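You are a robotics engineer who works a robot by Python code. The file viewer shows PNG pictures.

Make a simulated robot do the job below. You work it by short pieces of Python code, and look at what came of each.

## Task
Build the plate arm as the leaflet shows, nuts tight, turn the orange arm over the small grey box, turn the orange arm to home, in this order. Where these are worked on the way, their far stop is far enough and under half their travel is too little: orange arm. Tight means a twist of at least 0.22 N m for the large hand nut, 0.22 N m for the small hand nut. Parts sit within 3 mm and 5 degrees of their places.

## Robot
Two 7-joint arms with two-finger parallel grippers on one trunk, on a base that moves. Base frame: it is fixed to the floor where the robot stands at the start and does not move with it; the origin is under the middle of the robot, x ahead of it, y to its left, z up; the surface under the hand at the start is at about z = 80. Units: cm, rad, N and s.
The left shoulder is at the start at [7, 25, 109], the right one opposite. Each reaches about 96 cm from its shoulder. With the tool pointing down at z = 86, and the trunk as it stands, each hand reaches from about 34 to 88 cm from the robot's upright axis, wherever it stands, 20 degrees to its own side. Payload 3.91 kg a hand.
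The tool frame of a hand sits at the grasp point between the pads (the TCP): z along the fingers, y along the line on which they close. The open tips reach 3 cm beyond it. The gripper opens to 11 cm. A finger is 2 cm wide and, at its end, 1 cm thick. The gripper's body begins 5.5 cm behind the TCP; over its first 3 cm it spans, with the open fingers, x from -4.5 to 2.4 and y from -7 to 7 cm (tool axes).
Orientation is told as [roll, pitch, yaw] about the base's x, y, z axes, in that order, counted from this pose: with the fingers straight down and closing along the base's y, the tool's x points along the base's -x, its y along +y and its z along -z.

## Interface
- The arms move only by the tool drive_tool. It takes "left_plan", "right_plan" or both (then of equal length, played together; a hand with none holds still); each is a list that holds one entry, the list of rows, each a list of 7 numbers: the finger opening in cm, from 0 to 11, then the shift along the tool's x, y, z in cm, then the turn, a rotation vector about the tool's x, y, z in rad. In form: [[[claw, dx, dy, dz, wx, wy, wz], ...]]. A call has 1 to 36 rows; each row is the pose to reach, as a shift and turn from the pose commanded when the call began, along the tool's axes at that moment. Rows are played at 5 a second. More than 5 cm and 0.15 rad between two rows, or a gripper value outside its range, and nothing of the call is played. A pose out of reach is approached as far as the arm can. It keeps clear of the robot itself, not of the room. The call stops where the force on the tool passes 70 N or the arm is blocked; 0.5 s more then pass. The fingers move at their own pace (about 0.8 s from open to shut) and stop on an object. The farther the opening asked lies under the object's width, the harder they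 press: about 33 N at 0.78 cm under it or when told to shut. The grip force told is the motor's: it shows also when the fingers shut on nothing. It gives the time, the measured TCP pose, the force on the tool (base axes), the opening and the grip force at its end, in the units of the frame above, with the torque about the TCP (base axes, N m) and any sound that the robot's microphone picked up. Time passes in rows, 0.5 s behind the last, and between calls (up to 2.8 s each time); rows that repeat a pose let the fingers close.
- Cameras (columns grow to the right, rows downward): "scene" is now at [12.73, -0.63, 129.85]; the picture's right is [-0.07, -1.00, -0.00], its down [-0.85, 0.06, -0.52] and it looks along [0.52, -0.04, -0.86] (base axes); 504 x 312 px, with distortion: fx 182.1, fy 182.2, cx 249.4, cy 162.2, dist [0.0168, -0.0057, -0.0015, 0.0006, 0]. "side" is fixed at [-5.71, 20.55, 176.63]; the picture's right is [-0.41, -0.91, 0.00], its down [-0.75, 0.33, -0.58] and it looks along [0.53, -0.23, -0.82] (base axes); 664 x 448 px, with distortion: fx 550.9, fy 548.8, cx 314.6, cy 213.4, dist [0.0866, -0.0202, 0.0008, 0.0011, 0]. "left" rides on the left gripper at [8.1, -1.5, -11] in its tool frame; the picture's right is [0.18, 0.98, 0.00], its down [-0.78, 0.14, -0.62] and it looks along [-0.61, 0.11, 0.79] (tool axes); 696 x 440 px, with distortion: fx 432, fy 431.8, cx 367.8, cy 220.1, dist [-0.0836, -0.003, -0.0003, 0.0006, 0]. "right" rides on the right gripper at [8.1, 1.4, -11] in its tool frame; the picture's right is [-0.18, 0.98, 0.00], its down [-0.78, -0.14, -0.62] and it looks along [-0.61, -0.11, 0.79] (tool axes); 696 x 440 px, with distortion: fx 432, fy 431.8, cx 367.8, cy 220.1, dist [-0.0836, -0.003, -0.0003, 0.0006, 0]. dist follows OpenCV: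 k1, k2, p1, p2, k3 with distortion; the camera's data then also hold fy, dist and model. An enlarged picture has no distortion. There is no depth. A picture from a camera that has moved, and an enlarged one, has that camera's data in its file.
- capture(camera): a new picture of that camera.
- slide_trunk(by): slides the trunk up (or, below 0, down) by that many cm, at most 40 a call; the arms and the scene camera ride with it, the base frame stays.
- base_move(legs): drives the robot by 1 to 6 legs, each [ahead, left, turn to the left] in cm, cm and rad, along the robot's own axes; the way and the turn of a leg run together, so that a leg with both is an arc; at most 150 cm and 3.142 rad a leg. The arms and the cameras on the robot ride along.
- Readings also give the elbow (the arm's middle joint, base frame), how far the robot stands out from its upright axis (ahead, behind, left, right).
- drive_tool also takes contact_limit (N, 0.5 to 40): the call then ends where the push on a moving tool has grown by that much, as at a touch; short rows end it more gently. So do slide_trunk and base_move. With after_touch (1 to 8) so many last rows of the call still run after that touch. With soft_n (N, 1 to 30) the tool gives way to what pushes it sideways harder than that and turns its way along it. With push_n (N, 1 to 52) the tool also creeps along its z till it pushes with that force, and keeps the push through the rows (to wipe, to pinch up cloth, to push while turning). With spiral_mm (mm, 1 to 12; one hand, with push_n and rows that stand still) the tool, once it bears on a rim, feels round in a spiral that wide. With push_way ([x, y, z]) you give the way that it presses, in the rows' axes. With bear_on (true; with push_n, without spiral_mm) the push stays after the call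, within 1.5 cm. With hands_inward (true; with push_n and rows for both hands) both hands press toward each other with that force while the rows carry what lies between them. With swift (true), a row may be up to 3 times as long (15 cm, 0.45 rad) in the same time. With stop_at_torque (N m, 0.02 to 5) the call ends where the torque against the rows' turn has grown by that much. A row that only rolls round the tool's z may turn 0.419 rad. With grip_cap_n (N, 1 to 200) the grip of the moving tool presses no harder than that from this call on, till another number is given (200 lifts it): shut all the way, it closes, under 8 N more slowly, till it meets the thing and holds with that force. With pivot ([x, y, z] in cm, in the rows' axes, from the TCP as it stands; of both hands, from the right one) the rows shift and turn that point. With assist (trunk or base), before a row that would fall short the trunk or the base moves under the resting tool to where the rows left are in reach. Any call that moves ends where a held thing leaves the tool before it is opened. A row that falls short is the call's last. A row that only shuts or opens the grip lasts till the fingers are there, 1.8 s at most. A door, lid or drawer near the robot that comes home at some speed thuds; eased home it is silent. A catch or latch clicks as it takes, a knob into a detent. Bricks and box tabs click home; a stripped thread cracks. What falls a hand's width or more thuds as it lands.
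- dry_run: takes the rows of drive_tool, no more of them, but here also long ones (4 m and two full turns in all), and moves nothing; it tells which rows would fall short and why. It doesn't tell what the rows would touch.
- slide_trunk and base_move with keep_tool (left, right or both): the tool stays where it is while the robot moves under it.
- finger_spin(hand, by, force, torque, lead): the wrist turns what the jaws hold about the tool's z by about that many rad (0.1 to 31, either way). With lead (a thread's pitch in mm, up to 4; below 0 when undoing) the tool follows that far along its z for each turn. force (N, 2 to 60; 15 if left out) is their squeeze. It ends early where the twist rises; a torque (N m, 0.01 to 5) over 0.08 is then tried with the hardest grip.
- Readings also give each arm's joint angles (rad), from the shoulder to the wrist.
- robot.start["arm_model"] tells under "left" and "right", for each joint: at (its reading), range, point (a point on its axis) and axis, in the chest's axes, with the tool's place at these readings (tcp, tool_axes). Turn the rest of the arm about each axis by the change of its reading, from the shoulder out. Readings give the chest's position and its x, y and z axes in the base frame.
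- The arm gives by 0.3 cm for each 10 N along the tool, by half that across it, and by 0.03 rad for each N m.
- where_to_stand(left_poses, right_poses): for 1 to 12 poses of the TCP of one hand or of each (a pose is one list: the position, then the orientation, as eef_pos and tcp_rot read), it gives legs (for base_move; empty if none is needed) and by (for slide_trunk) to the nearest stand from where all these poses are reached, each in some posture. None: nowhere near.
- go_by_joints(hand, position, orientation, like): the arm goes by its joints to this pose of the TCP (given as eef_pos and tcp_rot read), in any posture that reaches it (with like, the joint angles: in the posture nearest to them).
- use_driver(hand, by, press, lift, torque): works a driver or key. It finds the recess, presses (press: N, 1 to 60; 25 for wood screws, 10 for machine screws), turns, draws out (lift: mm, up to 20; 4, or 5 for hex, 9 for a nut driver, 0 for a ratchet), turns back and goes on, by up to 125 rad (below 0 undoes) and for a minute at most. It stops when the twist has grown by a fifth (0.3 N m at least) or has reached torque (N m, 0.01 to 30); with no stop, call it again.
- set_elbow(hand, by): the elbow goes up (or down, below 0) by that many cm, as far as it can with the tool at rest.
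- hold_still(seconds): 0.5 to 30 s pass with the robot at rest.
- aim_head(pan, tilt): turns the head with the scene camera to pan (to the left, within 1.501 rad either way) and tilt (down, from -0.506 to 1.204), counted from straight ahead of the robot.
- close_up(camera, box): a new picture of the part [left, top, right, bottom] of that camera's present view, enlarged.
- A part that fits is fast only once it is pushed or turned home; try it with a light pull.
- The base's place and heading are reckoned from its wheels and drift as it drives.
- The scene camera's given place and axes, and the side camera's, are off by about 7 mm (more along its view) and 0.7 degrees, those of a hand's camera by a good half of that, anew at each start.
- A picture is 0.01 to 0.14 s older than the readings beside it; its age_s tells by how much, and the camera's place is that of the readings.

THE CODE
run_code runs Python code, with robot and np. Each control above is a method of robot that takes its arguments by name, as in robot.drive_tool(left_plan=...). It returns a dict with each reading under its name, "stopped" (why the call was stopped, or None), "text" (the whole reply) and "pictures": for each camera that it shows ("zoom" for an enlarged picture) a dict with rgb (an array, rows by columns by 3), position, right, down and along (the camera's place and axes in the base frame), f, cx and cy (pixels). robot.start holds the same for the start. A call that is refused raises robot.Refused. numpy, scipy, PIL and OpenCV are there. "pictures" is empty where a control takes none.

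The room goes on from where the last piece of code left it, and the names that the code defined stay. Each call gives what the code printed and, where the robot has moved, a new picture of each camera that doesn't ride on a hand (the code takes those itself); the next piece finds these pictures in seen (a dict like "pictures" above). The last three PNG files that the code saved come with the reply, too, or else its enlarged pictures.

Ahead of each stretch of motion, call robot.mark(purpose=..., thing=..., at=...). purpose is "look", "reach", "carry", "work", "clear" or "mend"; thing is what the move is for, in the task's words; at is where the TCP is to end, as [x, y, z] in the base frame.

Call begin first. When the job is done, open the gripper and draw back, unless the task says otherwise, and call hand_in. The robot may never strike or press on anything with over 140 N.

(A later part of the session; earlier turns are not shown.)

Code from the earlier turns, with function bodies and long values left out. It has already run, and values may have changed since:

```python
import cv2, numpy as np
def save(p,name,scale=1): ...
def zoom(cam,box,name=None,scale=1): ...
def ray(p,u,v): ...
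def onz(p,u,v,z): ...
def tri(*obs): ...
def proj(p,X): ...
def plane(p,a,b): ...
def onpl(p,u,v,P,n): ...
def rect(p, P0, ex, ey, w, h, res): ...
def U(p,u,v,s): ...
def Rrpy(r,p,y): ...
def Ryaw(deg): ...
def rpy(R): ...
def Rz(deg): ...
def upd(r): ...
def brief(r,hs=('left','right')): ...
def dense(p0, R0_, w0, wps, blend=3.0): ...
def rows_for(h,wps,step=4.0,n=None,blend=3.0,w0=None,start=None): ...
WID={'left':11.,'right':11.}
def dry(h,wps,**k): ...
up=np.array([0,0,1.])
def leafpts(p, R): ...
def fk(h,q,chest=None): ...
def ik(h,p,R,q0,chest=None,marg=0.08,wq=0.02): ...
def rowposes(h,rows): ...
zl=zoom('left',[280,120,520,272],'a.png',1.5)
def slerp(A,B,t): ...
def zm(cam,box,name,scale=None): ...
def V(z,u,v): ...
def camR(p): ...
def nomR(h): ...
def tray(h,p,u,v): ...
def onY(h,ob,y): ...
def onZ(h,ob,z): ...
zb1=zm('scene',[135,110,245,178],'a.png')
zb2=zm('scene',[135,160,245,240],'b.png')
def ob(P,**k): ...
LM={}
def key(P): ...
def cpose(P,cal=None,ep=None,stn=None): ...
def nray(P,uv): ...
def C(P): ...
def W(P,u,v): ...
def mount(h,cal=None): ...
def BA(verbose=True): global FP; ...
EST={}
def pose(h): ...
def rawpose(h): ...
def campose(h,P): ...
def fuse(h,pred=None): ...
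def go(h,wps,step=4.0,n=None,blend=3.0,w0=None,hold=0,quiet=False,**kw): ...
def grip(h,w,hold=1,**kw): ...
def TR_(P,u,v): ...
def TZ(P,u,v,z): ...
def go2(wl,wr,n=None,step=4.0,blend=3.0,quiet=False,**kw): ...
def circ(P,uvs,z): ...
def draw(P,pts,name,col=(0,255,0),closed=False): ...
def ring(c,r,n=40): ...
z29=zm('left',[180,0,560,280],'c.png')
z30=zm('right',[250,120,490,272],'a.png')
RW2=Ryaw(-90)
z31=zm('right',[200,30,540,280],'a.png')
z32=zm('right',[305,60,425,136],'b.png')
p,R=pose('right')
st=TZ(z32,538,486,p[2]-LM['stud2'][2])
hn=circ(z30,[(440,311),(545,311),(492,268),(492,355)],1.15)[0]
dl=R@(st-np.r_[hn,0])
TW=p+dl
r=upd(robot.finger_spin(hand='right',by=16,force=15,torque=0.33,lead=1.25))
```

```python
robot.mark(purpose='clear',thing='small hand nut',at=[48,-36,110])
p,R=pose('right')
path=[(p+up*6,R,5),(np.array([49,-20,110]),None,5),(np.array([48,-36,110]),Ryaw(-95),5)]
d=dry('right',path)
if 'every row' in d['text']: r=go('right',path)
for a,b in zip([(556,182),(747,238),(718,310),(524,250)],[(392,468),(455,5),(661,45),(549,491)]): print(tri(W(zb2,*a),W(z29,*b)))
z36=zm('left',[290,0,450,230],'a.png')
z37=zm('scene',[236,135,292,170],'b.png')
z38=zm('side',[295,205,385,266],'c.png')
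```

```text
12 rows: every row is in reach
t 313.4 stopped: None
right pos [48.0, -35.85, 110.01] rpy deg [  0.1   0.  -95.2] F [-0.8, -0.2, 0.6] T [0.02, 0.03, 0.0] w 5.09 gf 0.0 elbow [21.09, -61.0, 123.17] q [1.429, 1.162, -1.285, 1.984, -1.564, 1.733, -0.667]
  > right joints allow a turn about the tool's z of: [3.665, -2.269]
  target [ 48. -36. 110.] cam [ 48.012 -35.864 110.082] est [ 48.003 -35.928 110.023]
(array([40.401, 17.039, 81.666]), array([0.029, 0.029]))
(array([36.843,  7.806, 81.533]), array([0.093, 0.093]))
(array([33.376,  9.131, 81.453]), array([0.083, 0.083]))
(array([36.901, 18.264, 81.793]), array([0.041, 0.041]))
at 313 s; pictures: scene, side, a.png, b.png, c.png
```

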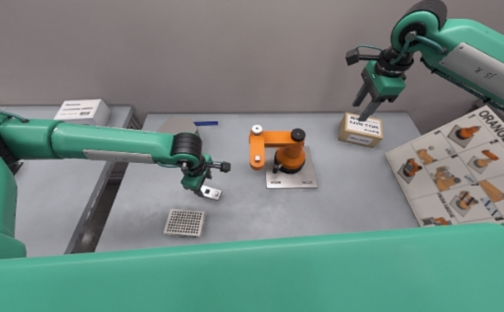

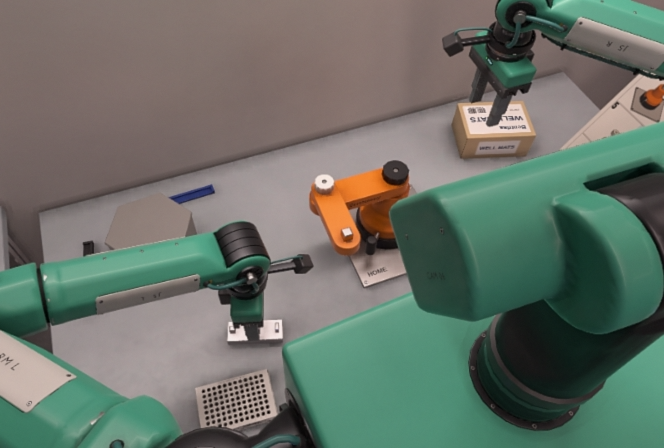

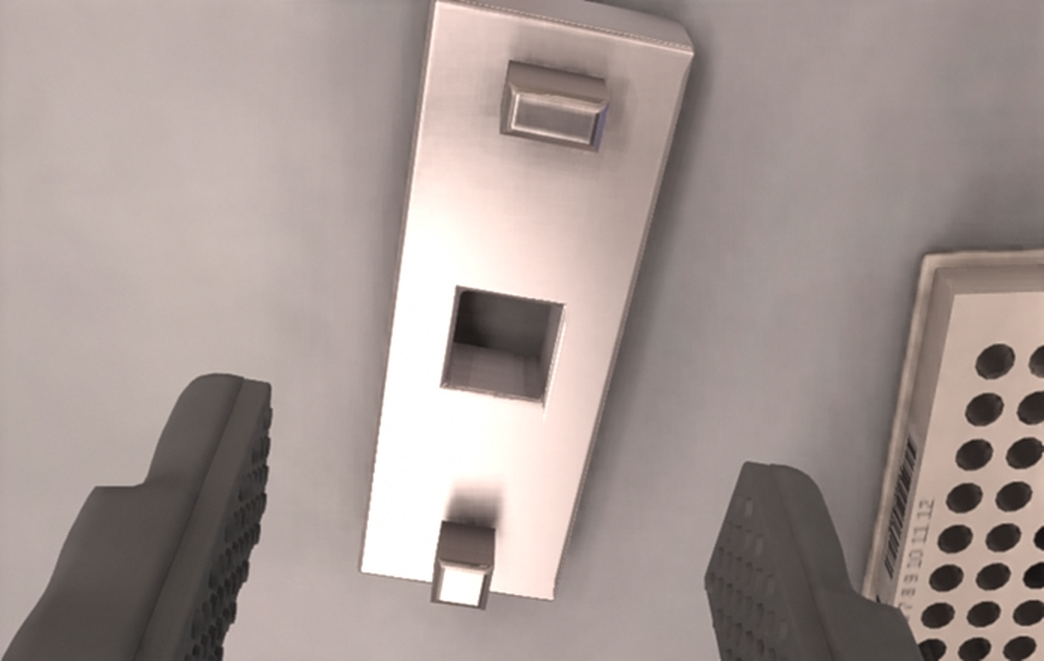

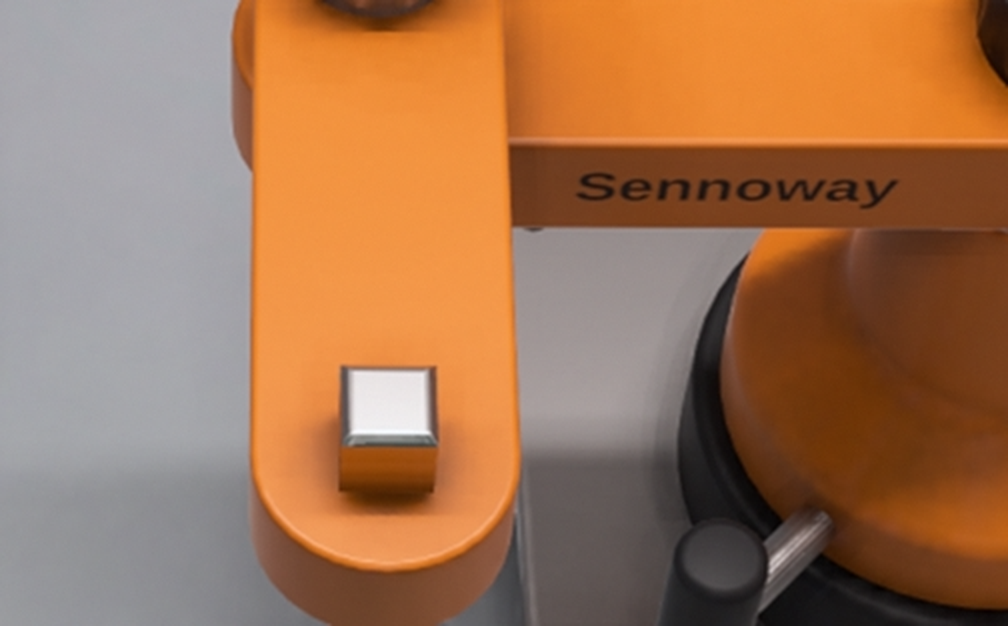

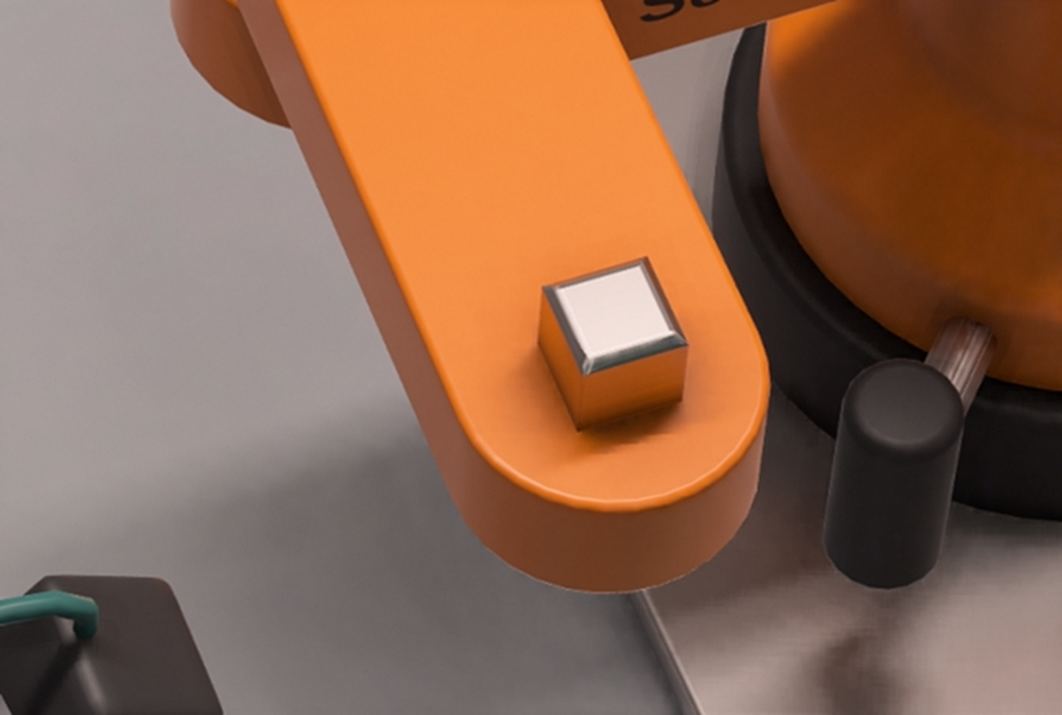

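```python
p,R=pose('left');zb=p[2]-81.6
Cb=np.array([TZ(z36,*uv,zb) for uv in [(434,3),(693,53),(553,600),(359,572)]]);Hb=np.array([TZ(z36,*uv,zb) for uv in [(456,285),(567,303),(546,407),(441,388)]])
print(Cb,Cb.mean(0),Hb,Hb.mean(0),p+R@Hb.mean(0))
u_=Cb[0]-Cb[3]+Cb[1]-Cb[2];print('angle in tool',np.degrees(np.arctan2(u_[1],u_[0])),np.degrees(rpy(R)))
print('thin base',[TZ(z36,*uv,zb) for uv in [(510,61),(605,79)]],'square base',[TZ(z36,*uv,zb) for uv in [(441,520),(495,529)]])
T3=[tri(W(z37,*a),W(z38,*b))[0] for a,b in [((340,366),(542,287)),((437,366),(648,257)),((438,445),(689,344)),((341,447),(583,377)),((338,491),(578,430)),((434,490),(683,399))]]
print(np.array(T3),np.mean(T3[:4],0))
for z_ in(100.4,100.6): print(z_,np.mean([onz(*W(z37,*a),z_) for a in [(340,366),(437,366),(438,445),(341,447)]],0),np.mean([onz(*W(z38,*a),z_) for a in [(542,287),(648,257),(689,344),(583,377)]],0))
for P,l in((z37,[(255,5),(250,465),(502,5),(520,455)]),(z38,[(288,3),(470,440),(605,3),(755,325)])):
    X=np.array([onz(*W(P,*uv),99.3) for uv in l]);print(np.degrees(np.arctan2(*(X[1]-X[0])[1::-1])),np.degrees(np.arctan2(*(X[3]-X[2])[1::-1])))
```

```text
[[ 4.525 -1.797  7.892]
 [ 4.556  1.966  7.892]
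 [-5.428  1.938  7.892]
 [-5.447 -1.836  7.892]] [-0.449  0.068  7.892] [[ 0.507 -0.871  7.892]
 [ 0.533  0.959  7.892]
 [-1.377  0.99   7.892]
 [-1.348 -0.848  7.892]] [-0.421  0.058  7.892] [36.965 13.382 81.599]
angle in tool 0.1932904430586911 [ 0.098  0.171 68.885]
thin base [array([ 3.973, -0.609,  7.892]), array([3.984, 0.798, 7.892])] square base [array([-3.999, -0.465,  7.892]), array([-4.014,  0.551,  7.892])]
[[ 39.288  -4.534 100.783]
 [ 39.183  -6.141 100.747]
 [ 37.586  -5.987 100.838]
 [ 37.712  -4.412 100.771]
 [ 37.696  -4.402  99.417]
 [ 37.605  -6.005  99.381]] [ 38.442  -5.269 100.785]
100.4 [ 38.721  -5.316 100.4  ] [ 38.628  -5.388 100.4  ]
100.6 [ 38.595  -5.295 100.6  ] [ 38.513  -5.32  100.6  ]
175.2273503157731 175.259921287091
174.3730335525754 174.95416878240601
at 313 s; pictures: none, as the robot has not moved
```

```python
GB=p+R@Hb.mean(0);GB[2]=82.95;RB=Ryaw(68.7)
robot.mark(purpose='reach',thing='metal bar',at=list(GB.round(1)))
r=go('left',[(GB+up*3,RB,5.8),(GB,RB,5.6)],n=13,contact_limit=6,blend=1.5)
if r['stopped'] is None: r=grip('left',0)
z39=zm('left',[210,60,530,300],'a.png')
```

```text
t 316.8 stopped: None
left pos [36.97, 13.34, 83.01] rpy deg [ 0.2  0.1 69.2] F [0.9, -0.6, 1.2] T [-0.03, -0.12, -0.02] w 5.64 gf 0.4 elbow [34.37, 48.15, 114.71] q [1.264, 0.667, -1.915, 2.1, -2.07, 1.255, -0.379]
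  > left joints allow a turn about the tool's z of: [2.793, -4.014]
  target [36.965 13.382 82.95 ] cam [36.961 13.207 82.88 ] est [36.965 13.327 82.947]
t 317.8 stopped: None
left pos [36.85, 13.21, 83.1] rpy deg [ 0.   0.1 68.8] F [0.1, 1.5, 2.3] T [-0.04, -0.04, 0.03] w 3.7 gf 33.2 elbow [34.29, 48.13, 114.55] q [1.264, 0.667, -1.916, 2.103, -2.077, 1.255, -0.379]
  > left_mean force: [0.39, 0.4, 3.02]
  > right_mean force: [0.05, -0.27, -0.16]
  > left joints allow a turn about the tool's z of: [2.793, -4.014]
  target [36.965 13.327 82.947] cam [36.887 13.254 82.881] est [36.917 13.28  82.969]
at 318 s; pictures: scene, side, a.png
```

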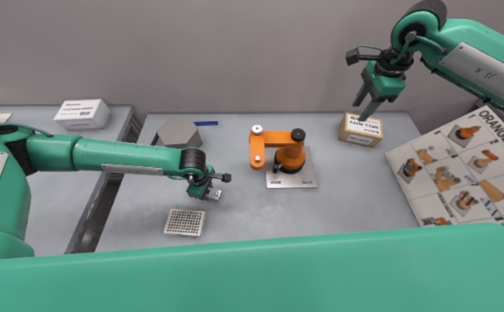

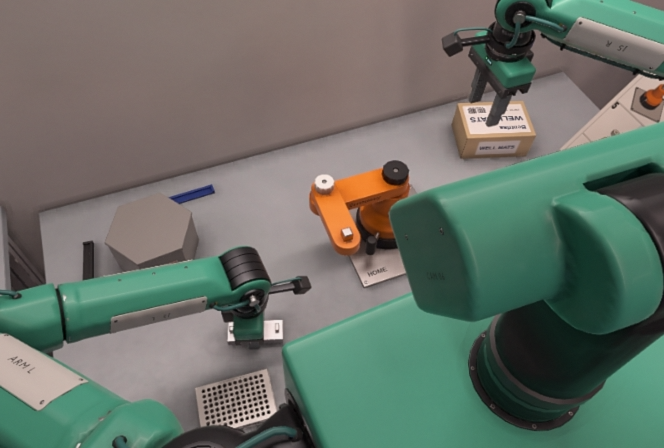

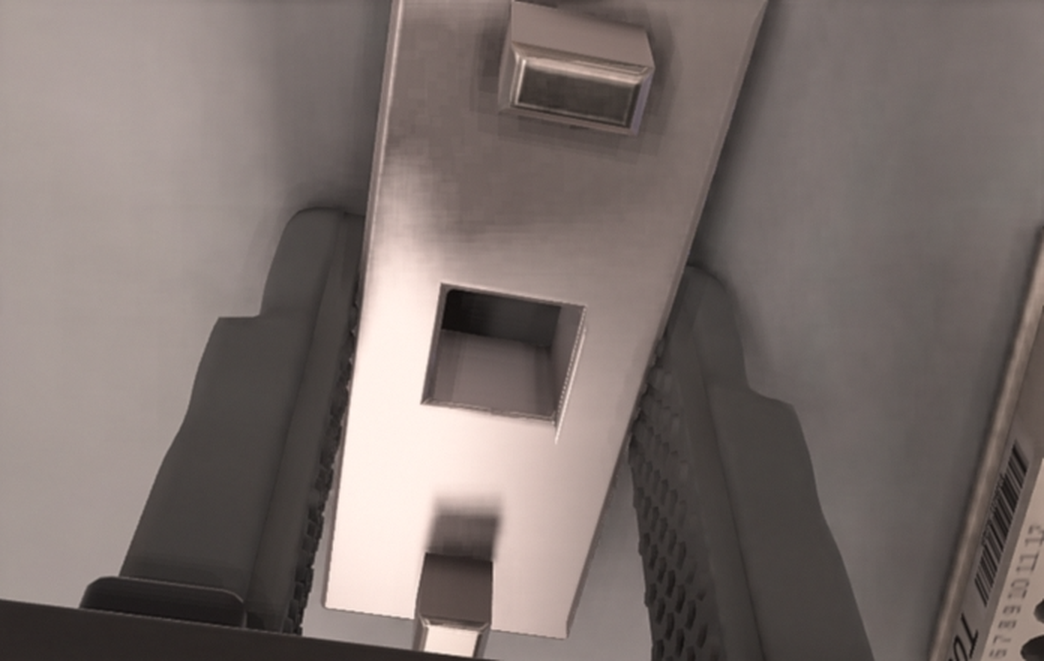

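```python
hb=[(440,282),(588,306),(557,426),(421,404)]
for z_ in(1.3,1.45,1.6):
    Hb=np.array([TZ(z39,*uv,z_) for uv in hb]);E_=np.array([TZ(z39,*uv,z_) for uv in [(390,2),(323,606),(768,2),(567,638)]]);print(z_,Hb.mean(0),np.linalg.norm(Hb-np.roll(Hb,1,0),axis=1),E_[:,1],E_[[1,3],0])
P3=np.array([38.5,-5.29,0]);RB2=Ryaw(85.1);HB=np.mean([TZ(z39,*uv,1.4) for uv in hb],0)*[1,1,0]
TB=P3-RB2@HB;TB[2]=99.35+2.97
robot.mark(purpose='carry',thing='metal bar',at=list(TB.round(1)))
p,R=pose('left')
path=[(p+up*10,R,0),(np.array([37.3,9,106]),Ryaw(75),0),(TB+np.array([0,2,7.5]),RB2,0),(TB+up*6.5,RB2,0)]
d=dry('left',path,step=3.5)
if 'every row' in d['text']: r=go('left',path,step=3.5)
z40=zm('left',[180,0,560,300],'a.png')
z41=zm('scene',[226,120,306,170],'b.png')
z42=zm('side',[290,175,400,266],'c.png')
```

```text
1.3 [0.047 0.012 1.3  ] [1.86  1.837 1.886 1.824] [-1.887 -1.856  1.96   1.912] [-4.891 -4.915]
1.45 [-0.052  0.028  1.45 ] [1.883 1.86  1.909 1.846] [-1.895 -1.863  2.     1.951] [-5.051 -5.075]
1.6 [-0.152  0.044  1.6  ] [1.905 1.882 1.932 1.868] [-1.902 -1.869  2.04   1.99 ] [-5.211 -5.235]
14 rows: every row is in reach
t 321.1 stopped: None
left pos [38.42, -5.2, 108.7] rpy deg [ 0.3  0.1 85.1] F [-0.7, 0.3, -0.7] T [0.01, 0.04, -0.02] w 3.7 gf 33.4 elbow [42.69, 31.39, 128.87] q [1.672, 0.218, -1.581, 1.972, -1.477, 1.539, 0.099]
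  > left joints allow a turn about the tool's z of: [2.967, -2.967]
  target [ 38.521  -5.311 108.82 ] cam [ 38.544  -5.412 108.582] est [ 38.502  -5.309 108.731]
at 321 s; pictures: scene, side, a.png, b.png, c.png
```

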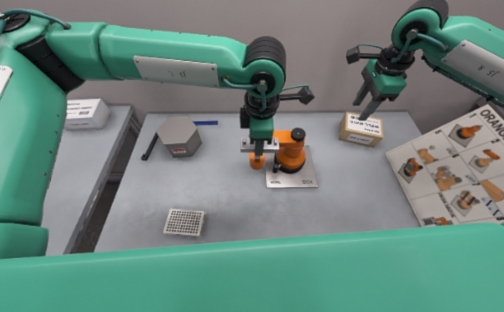

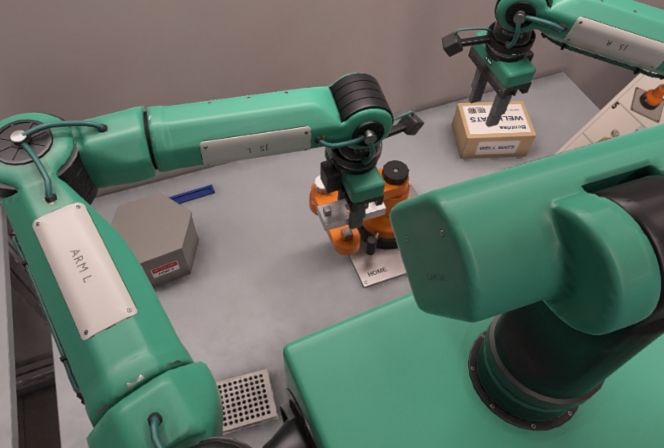

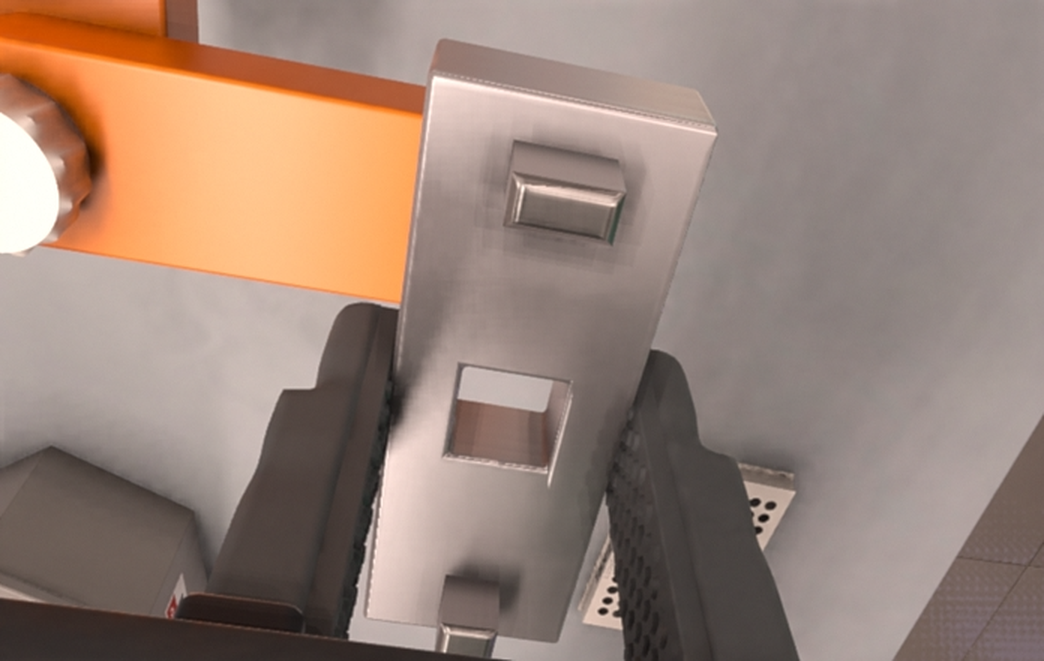

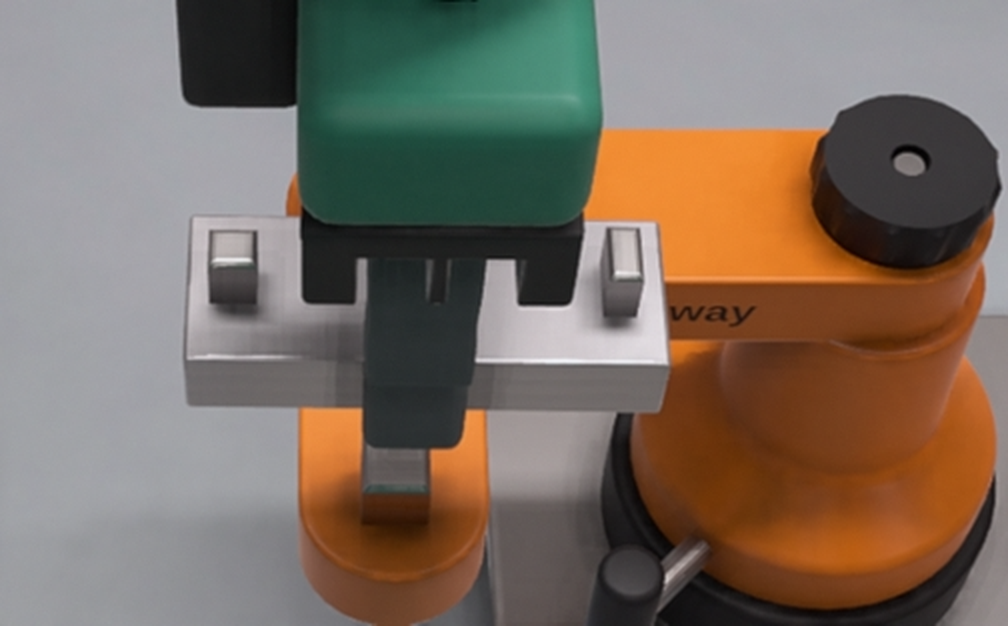

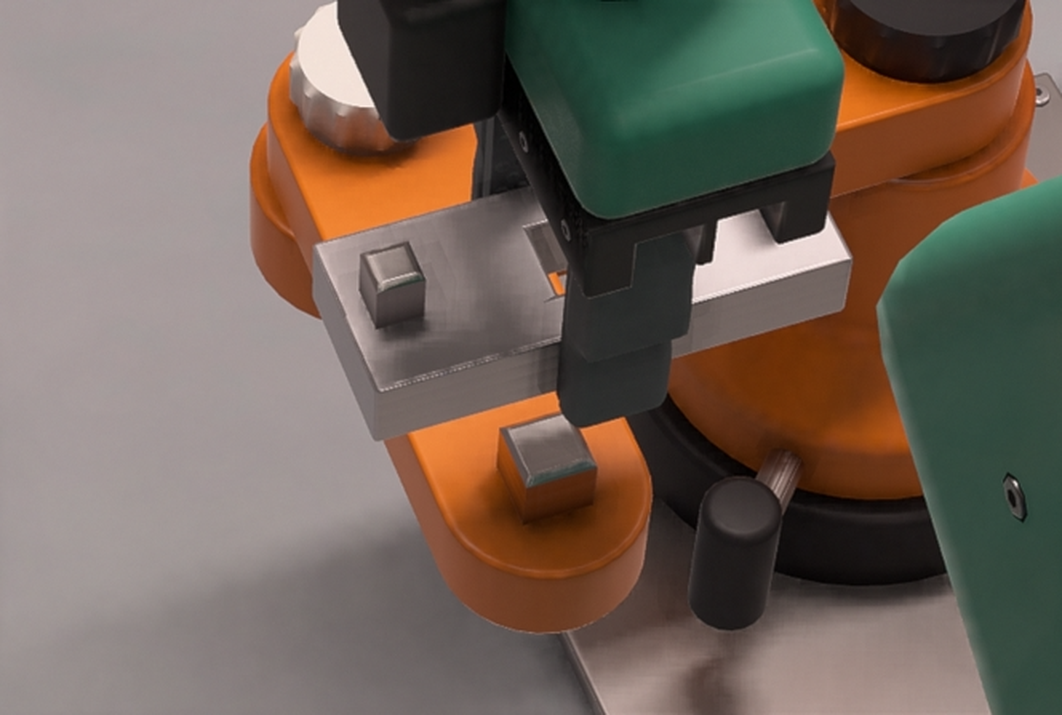

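```python
p,R=pose('left')
cs=[(191,215),(659,222),(670,366),(186,360)]
tb=[tri(W(z41,*a),W(z42,*b))[0] for a,b in [((191,215),(313,245)),((186,360),(378,392)),((670,366),(852,257))]];print(np.array(tb),(tb[0]+tb[2])/2)
for zt_ in(107.25,107.4):
    X=np.array([onz(*W(z41,*a),zt_) for a in cs]);print('scene',X.mean(0),np.degrees(np.arctan2(*(X[0]-X[1]+X[3]-X[2])[1::-1])))
    print('side',(onz(*W(z42,313,245),zt_)+onz(*W(z42,852,257),zt_))/2)
print('peg',tri(W(z41,362,495),W(z42,527,487)),tri(W(z41,431,495),W(z42,598,467)),T3[3],T3[2])
zf_=p[2]-99.3
E_=np.array([TZ(z40,*uv,zf_) for uv in [(70,50),(420,114),(60,248),(400,303)]]);print(E_,np.degrees(np.arctan2(*(E_[1]-E_[0])[:2])),np.degrees(np.arctan2(*(E_[3]-E_[2])[:2])))
print('hole',np.mean([TZ(z40,*uv,1.33) for uv in [(458,363),(574,381),(550,474),(442,458)]],0))
```

```text
[[ 40.722  -0.821 107.554]
 [ 37.047  -0.543 107.483]
 [ 36.176 -10.383 107.539]] [ 38.449  -5.602 107.547]
scene [ 38.693  -5.665 107.25 ] 84.99075255557054
side [ 38.607  -5.699 107.25 ]
scene [ 38.581  -5.646 107.4  ] 84.99075255557052
side [ 38.512  -5.642 107.4  ]
peg (array([ 37.694,  -4.402, 100.816]), array([0.001, 0.001])) (array([ 37.599,  -5.999, 100.755]), array([0.017, 0.017])) [ 37.712  -4.412 100.771] [ 37.586  -5.987 100.838]
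[[  2.055  -9.547   9.431]
 [  2.096  -2.307   9.431]
 [ -2.454 -10.277   9.431]
 [ -2.423  -2.271   9.431]] 0.324109848809212 0.2250528066975996
hole [0.021 0.018 1.33 ]
at 321 s; pictures: none, as the robot has not moved
```

```python
TB=p+np.array([-0.03,0.26,0]);TB[2]=102.3
r=go('left',[(TB+up*2.3,RB2,0)],n=4,quiet=True)
r=go('left',[(TB-up*0.3,RB2,0)],n=9,contact_limit=5)
z43=zm('left',[210,60,530,300],'a.png')
z44=zm('scene',[226,125,306,175],'b.png')
```

```text
t 324.2 stopped: stopped in row 7 (left hand): the force on the tool changed by as much as was asked; the commanded pose now lies on the row's line, as far along as the tool got
left pos [38.39, -5.05, 103.04] rpy deg [-0.1  0.1 85.1] F [0.3, -0.7, -3.8] T [-0.01, 0.0, 0.01] w 3.7 gf 32.7 elbow [43.25, 31.81, 125.46] q [1.597, 0.22, -1.66, 1.983, -1.588, 1.484, 0.108]
  > left joints allow a turn about the tool's z of: [2.967, -2.793]
  > stopped in row 7 (left hand): the force on the tool changed by as much as was asked; the commanded pose now lies on the row's line, as far along as the tool got
  target [ 38.472  -5.049 102.   ] cam [ 38.558  -5.15  103.1  ] est [ 38.474  -5.1   103.07 ]
at 324 s; pictures: scene, side, a.png, b.png
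```

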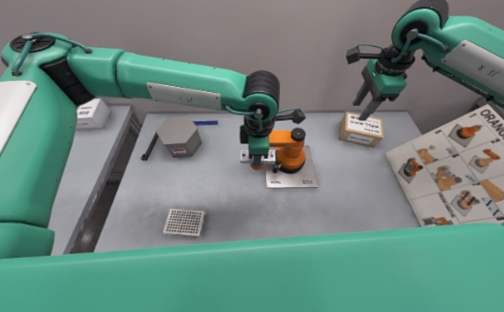

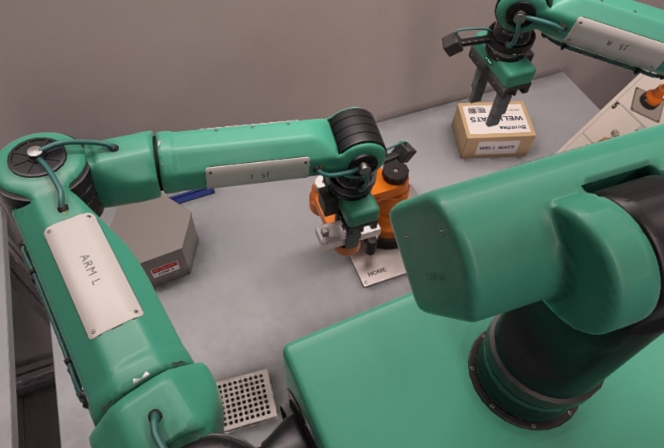

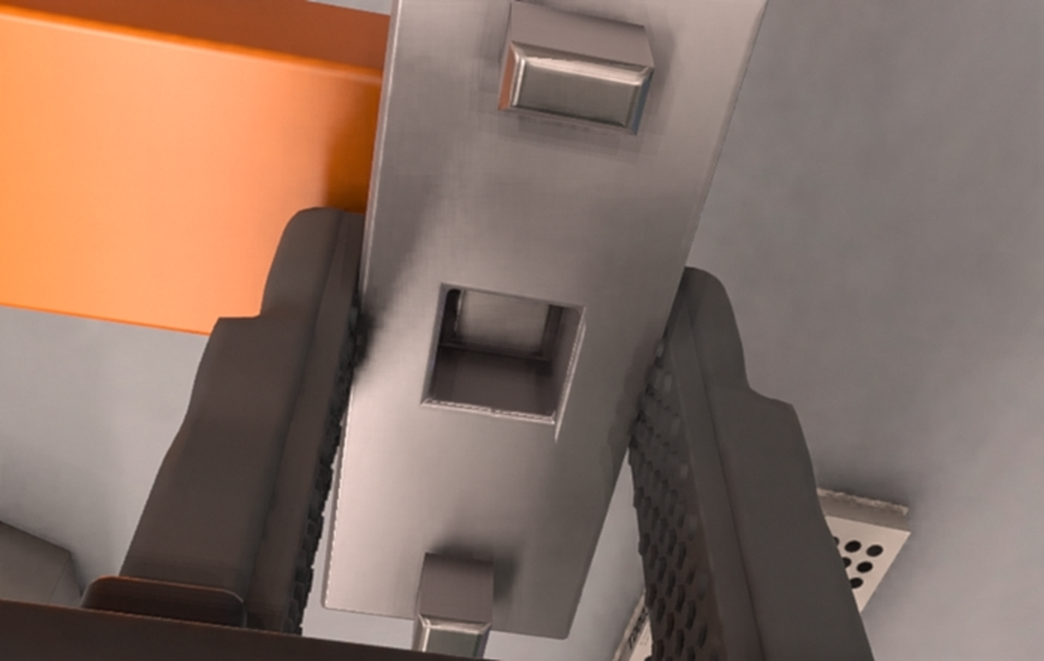

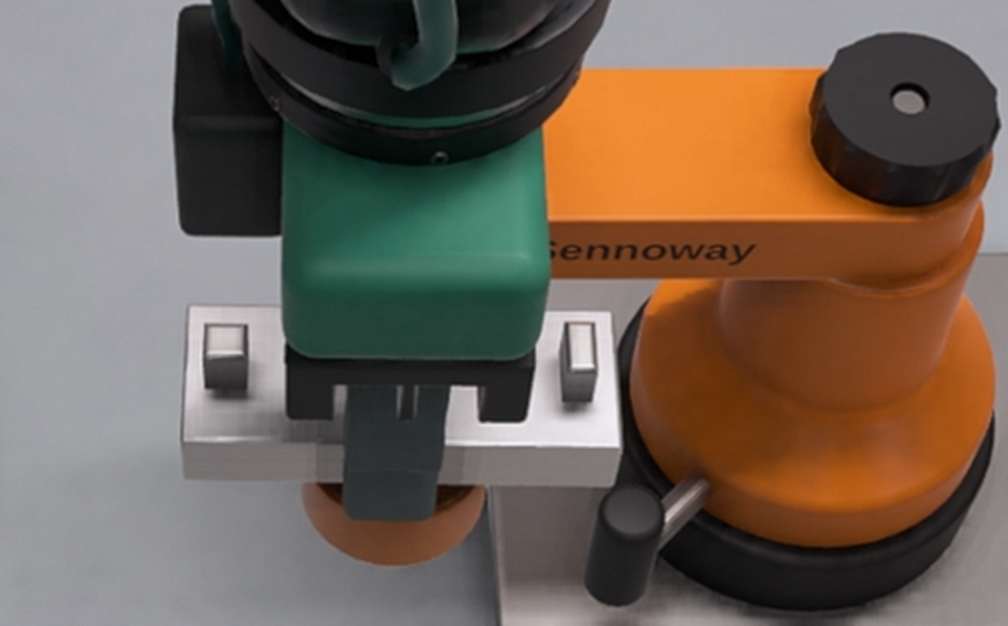

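```python
robot.mark(purpose='work',thing='metal bar',at=list(TB.round(1)))
r=upd(robot.drive_tool(left_plan=[[[0,0,0,0,0,0,0]]*7],push_n=18));brief(r,('left',));fuse('left');print(EST['left'][0])
z43=zm('left',[210,60,530,300],'a.png')
z44=zm('scene',[226,125,306,175],'b.png')
```

```text
t 325.8 stopped: None
left pos [38.4, -5.03, 102.52] rpy deg [-0.3  0.3 85.1] F [-1.3, 2.1, 16.4] T [0.04, 0.08, 0.02] w 3.7 gf 32.9 elbow [43.11, 31.86, 125.03] q [1.585, 0.218, -1.669, 1.979, -1.604, 1.477, 0.106]
  > left_mean force: [-1.4, 1.74, 11.14]
  > right_mean force: [-0.15, -0.05, 0.0]
  > left joints allow a turn about the tool's z of: [2.967, -2.967]
[ 38.428  -5.031 102.505]
at 326 s; pictures: scene, side, a.png, b.png
```

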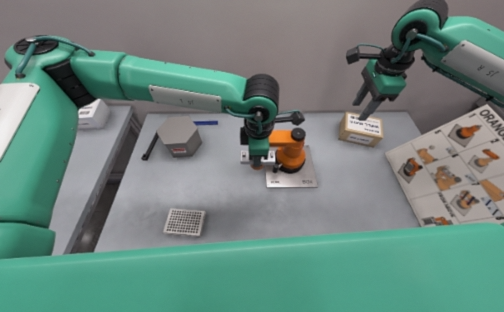

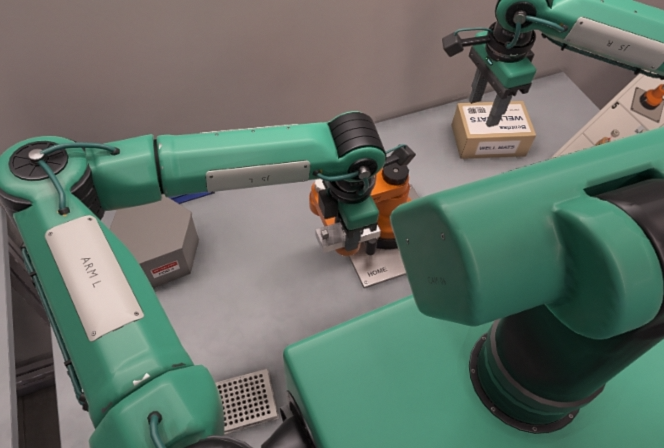

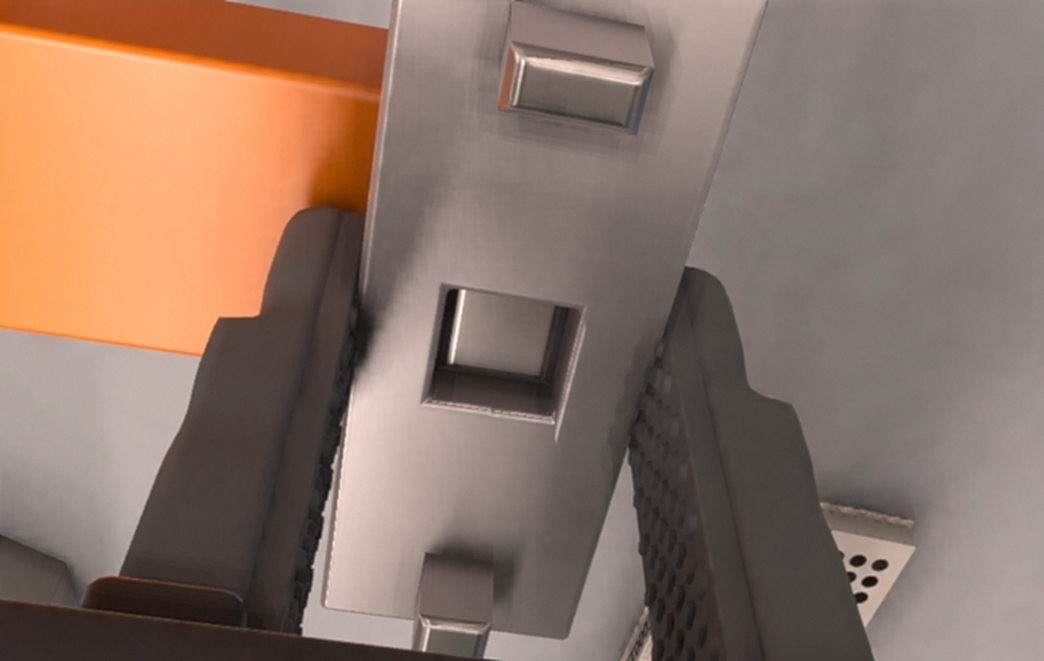

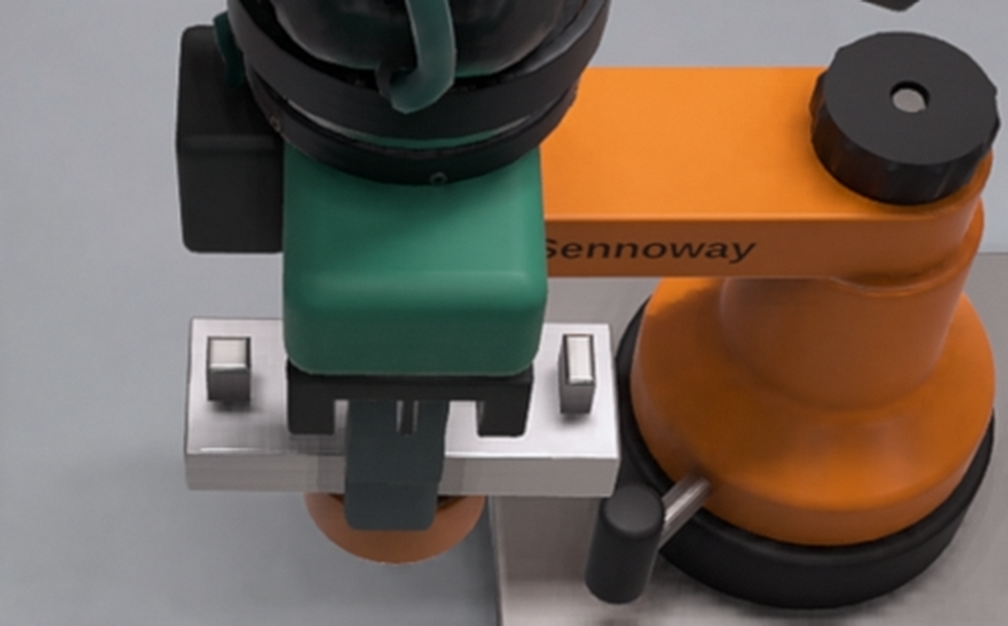

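```python
for z_ in(1.5,1.7,1.9): print(z_,TZ(z43,447,363,z_),TZ(z43,540,376,z_))
for z_ in(2.9,3.1,3.3): print(z_,[TZ(z43,*uv,z_)[0].round(3) for uv in [(0,30),(378,97),(0,330),(200,356)]])
z45=zm('left',[300,130,440,250],'a.png')
z46=zm('side',[305,205,395,266],'b.png')
print('bar thickness',tri(W(z41,186,360),W(z42,378,392))[0],tri(W(z41,186,404),W(z42,375,441))[0])
```

```text
1.5 [-0.307 -0.645  1.5  ] [-0.289  0.579  1.5  ]
1.7 [-0.443 -0.634  1.7  ] [-0.426  0.609  1.7  ]
1.9 [-0.58  -0.624  1.9  ] [-0.562  0.639  1.9  ]
2.9 [np.float64(2.501), np.float64(2.496), np.float64(-1.848), np.float64(-1.784)]
3.1 [np.float64(2.419), np.float64(2.413), np.float64(-1.993), np.float64(-1.928)]
3.3 [np.float64(2.336), np.float64(2.331), np.float64(-2.138), np.float64(-2.072)]
bar thickness [ 37.047  -0.543 107.483] [ 36.976  -0.479 105.959]
at 326 s; pictures: a.png, b.png
```

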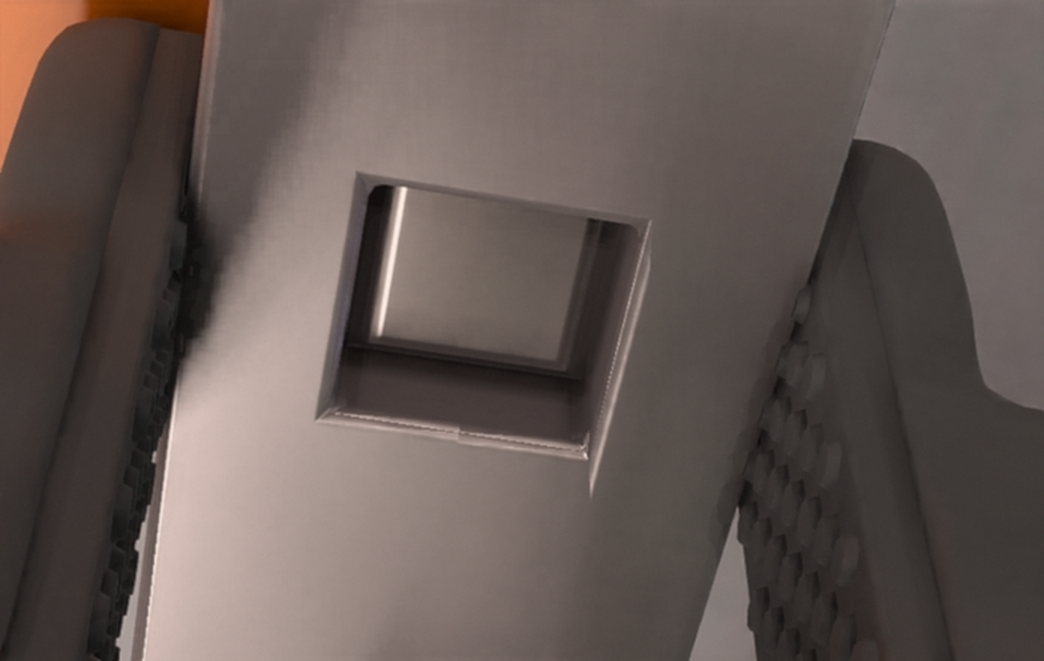

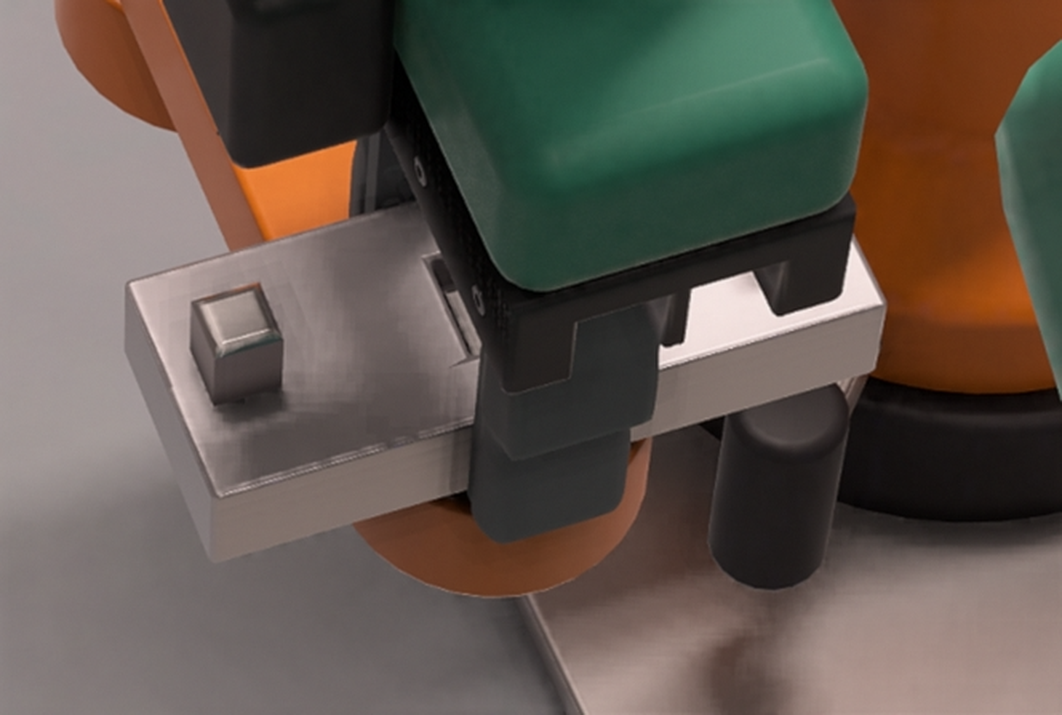

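```python
r=upd(robot.drive_tool(left_plan=[[[0,0,0,0,0,0,0]]*6],push_n=30));brief(r,('left',));fuse('left');print(EST['left'][0])
z47=zm('left',[300,130,440,250],'a.png')
z48=zm('left',[210,60,530,300],'b.png')
z46=zm('side',[305,205,395,266],'c.png')
```

```text
t 327.2 stopped: None
left pos [38.35, -5.01, 102.12] rpy deg [-0.3  0.2 85.2] F [-1.2, 3.9, 29.9] T [0.03, 0.12, 0.01] w 3.7 gf 33.2 elbow [43.05, 31.73, 124.66] q [1.578, 0.218, -1.674, 1.976, -1.613, 1.471, 0.106]
  > left_mean force: [-1.21, 3.27, 23.74]
  > right_mean force: [0.14, -0.14, 0.24]
  > left joints allow a turn about the tool's z of: [2.967, -2.967]
  > heard: snap
[ 38.387  -5.03  102.063]
at 327 s; pictures: scene, side, a.png, b.png, c.png
```

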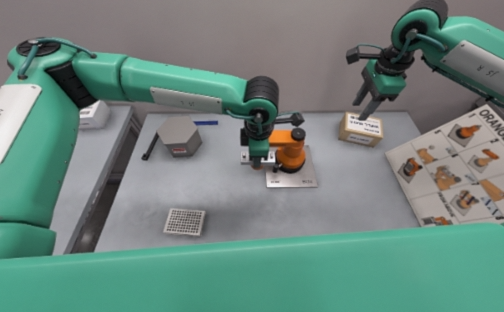

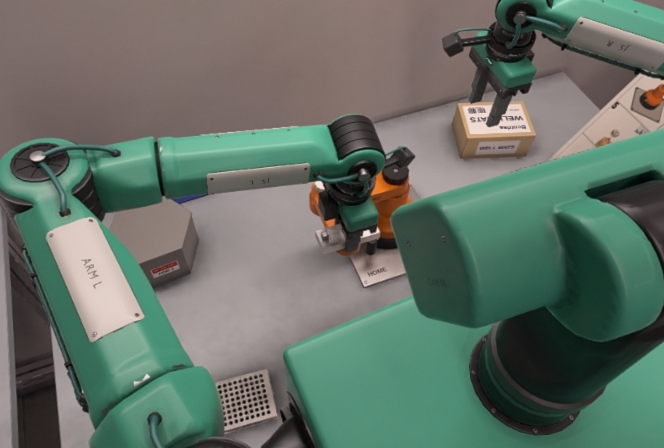

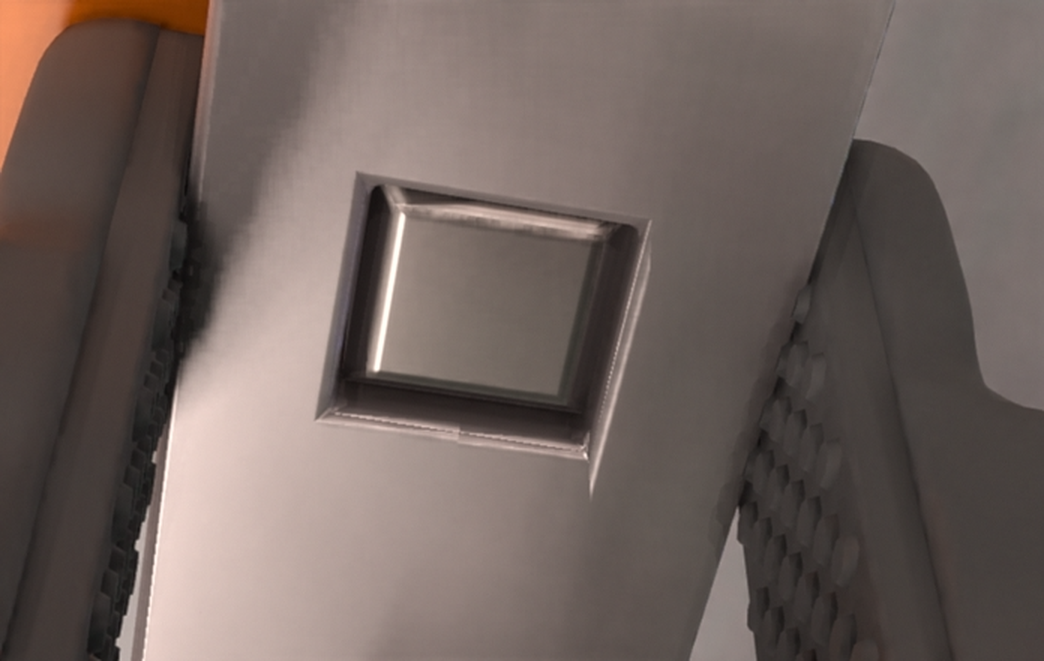

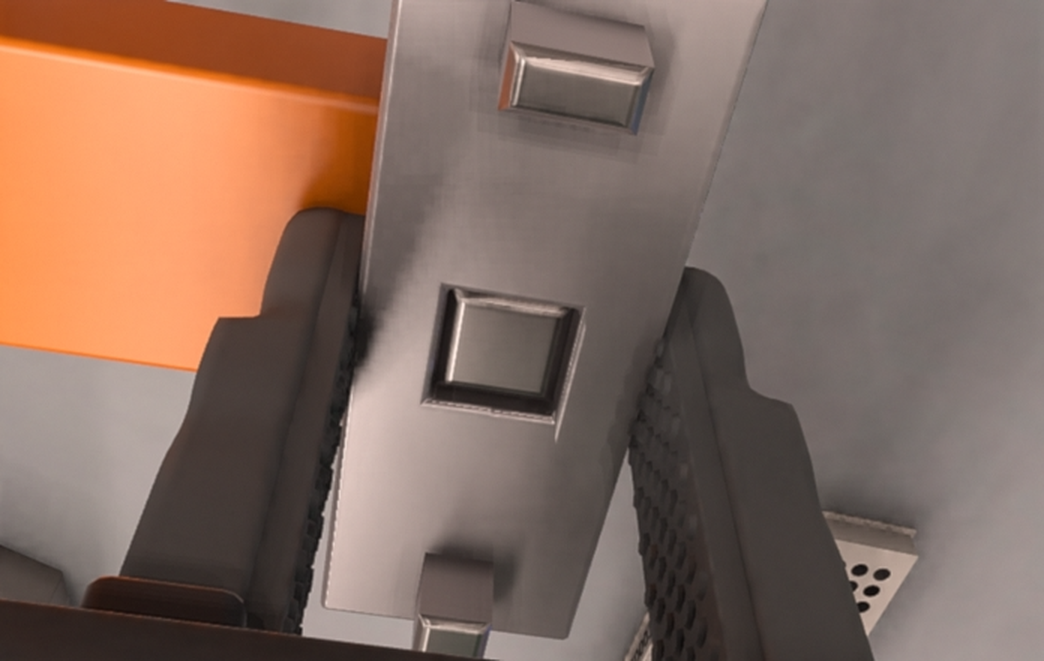

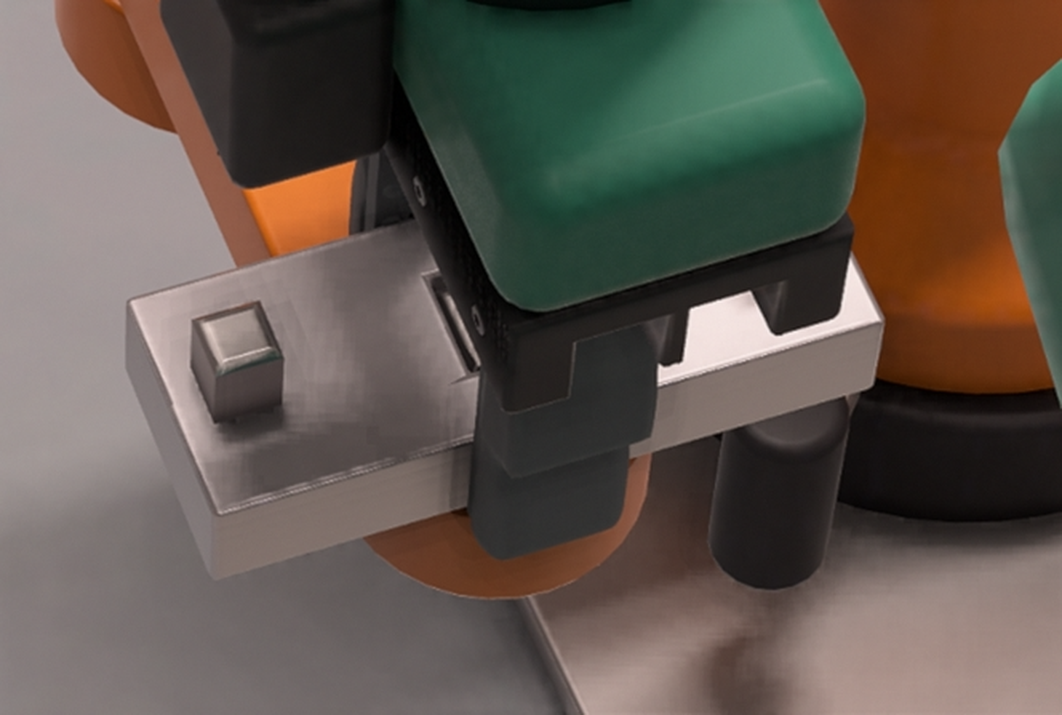

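```python
PB,RBs=pose('left')
hubK=onz(*W(zb1,82,423),81.6);tipK=(onz(*W(zl,975,216),81.1)+onz(*W(zl,928,203),81.1))/2;print(hubK,tipK)
hk=np.degrees(np.arctan2(*(tipK-hubK)[1::-1]));print(hk)
robot.mark(purpose='clear',thing='metal bar',at=[38.4,-5,108])
r=grip('left',5.2,hold=0);p,R=pose('left')
GK=hubK.copy();GK[2]=83.35;RK=Ryaw(hk)
robot.mark(purpose='reach',thing='black finger',at=list(GK.round(1)))
path=[(p+up*7,R,5.2),(np.array([45,18,106]),Ryaw(45),5),(GK+up*14,RK,4.5),(GK+up*6.5,RK,4.5)]
d=dry('left',path)
if 'every row' in d['text']: r=go('left',path)
z49=zm('left',[200,40,540,300],'a.png')
z50=zm('scene',[230,135,294,175],'b.png')
z51=zm('side',[305,205,395,266],'c.png')
```

```text
[54.435 39.822 81.6  ] [68.721 36.829 81.1  ]
-11.831749663299295
t 328.7 stopped: None
left pos [38.51, -5.04, 102.28] rpy deg [ 0.1 -0.1 85.2] F [0.1, -0.1, -0.2] T [0.04, 0.0, 0.01] w 5.22 gf 0.0 elbow [42.95, 31.76, 124.7] q [1.581, 0.218, -1.67, 1.977, -1.604, 1.477, 0.106]
  > left_mean force: [0.36, -0.26, -0.63]
  > right_mean force: [0.14, 0.13, -0.08]
  > left joints allow a turn about the tool's z of: [2.967, -2.967]
  target [ 38.387  -5.03  102.063] cam [ 38.471  -5.028 102.11 ] est [ 38.439  -5.032 102.129]
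20 rows: every row is in reach
t 333.3 stopped: None
left pos [54.58, 39.9, 88.62] rpy deg [  0.1   0.1 -11.7] F [0.6, 0.2, -1.0] T [0.03, 0.01, 0.02] w 4.52 gf 0.1 elbow [24.54, 58.8, 120.22] q [1.393, 1.051, -1.758, 1.646, -1.693, 1.239, -2.723]
  > left joints allow a turn about the tool's z of: [0.175, -5.76]
  target [54.435 39.822 89.85 ] cam [54.565 39.902 88.549] est [54.573 39.901 88.584]
at 333 s; pictures: scene, side, a.png, b.png, c.png
```

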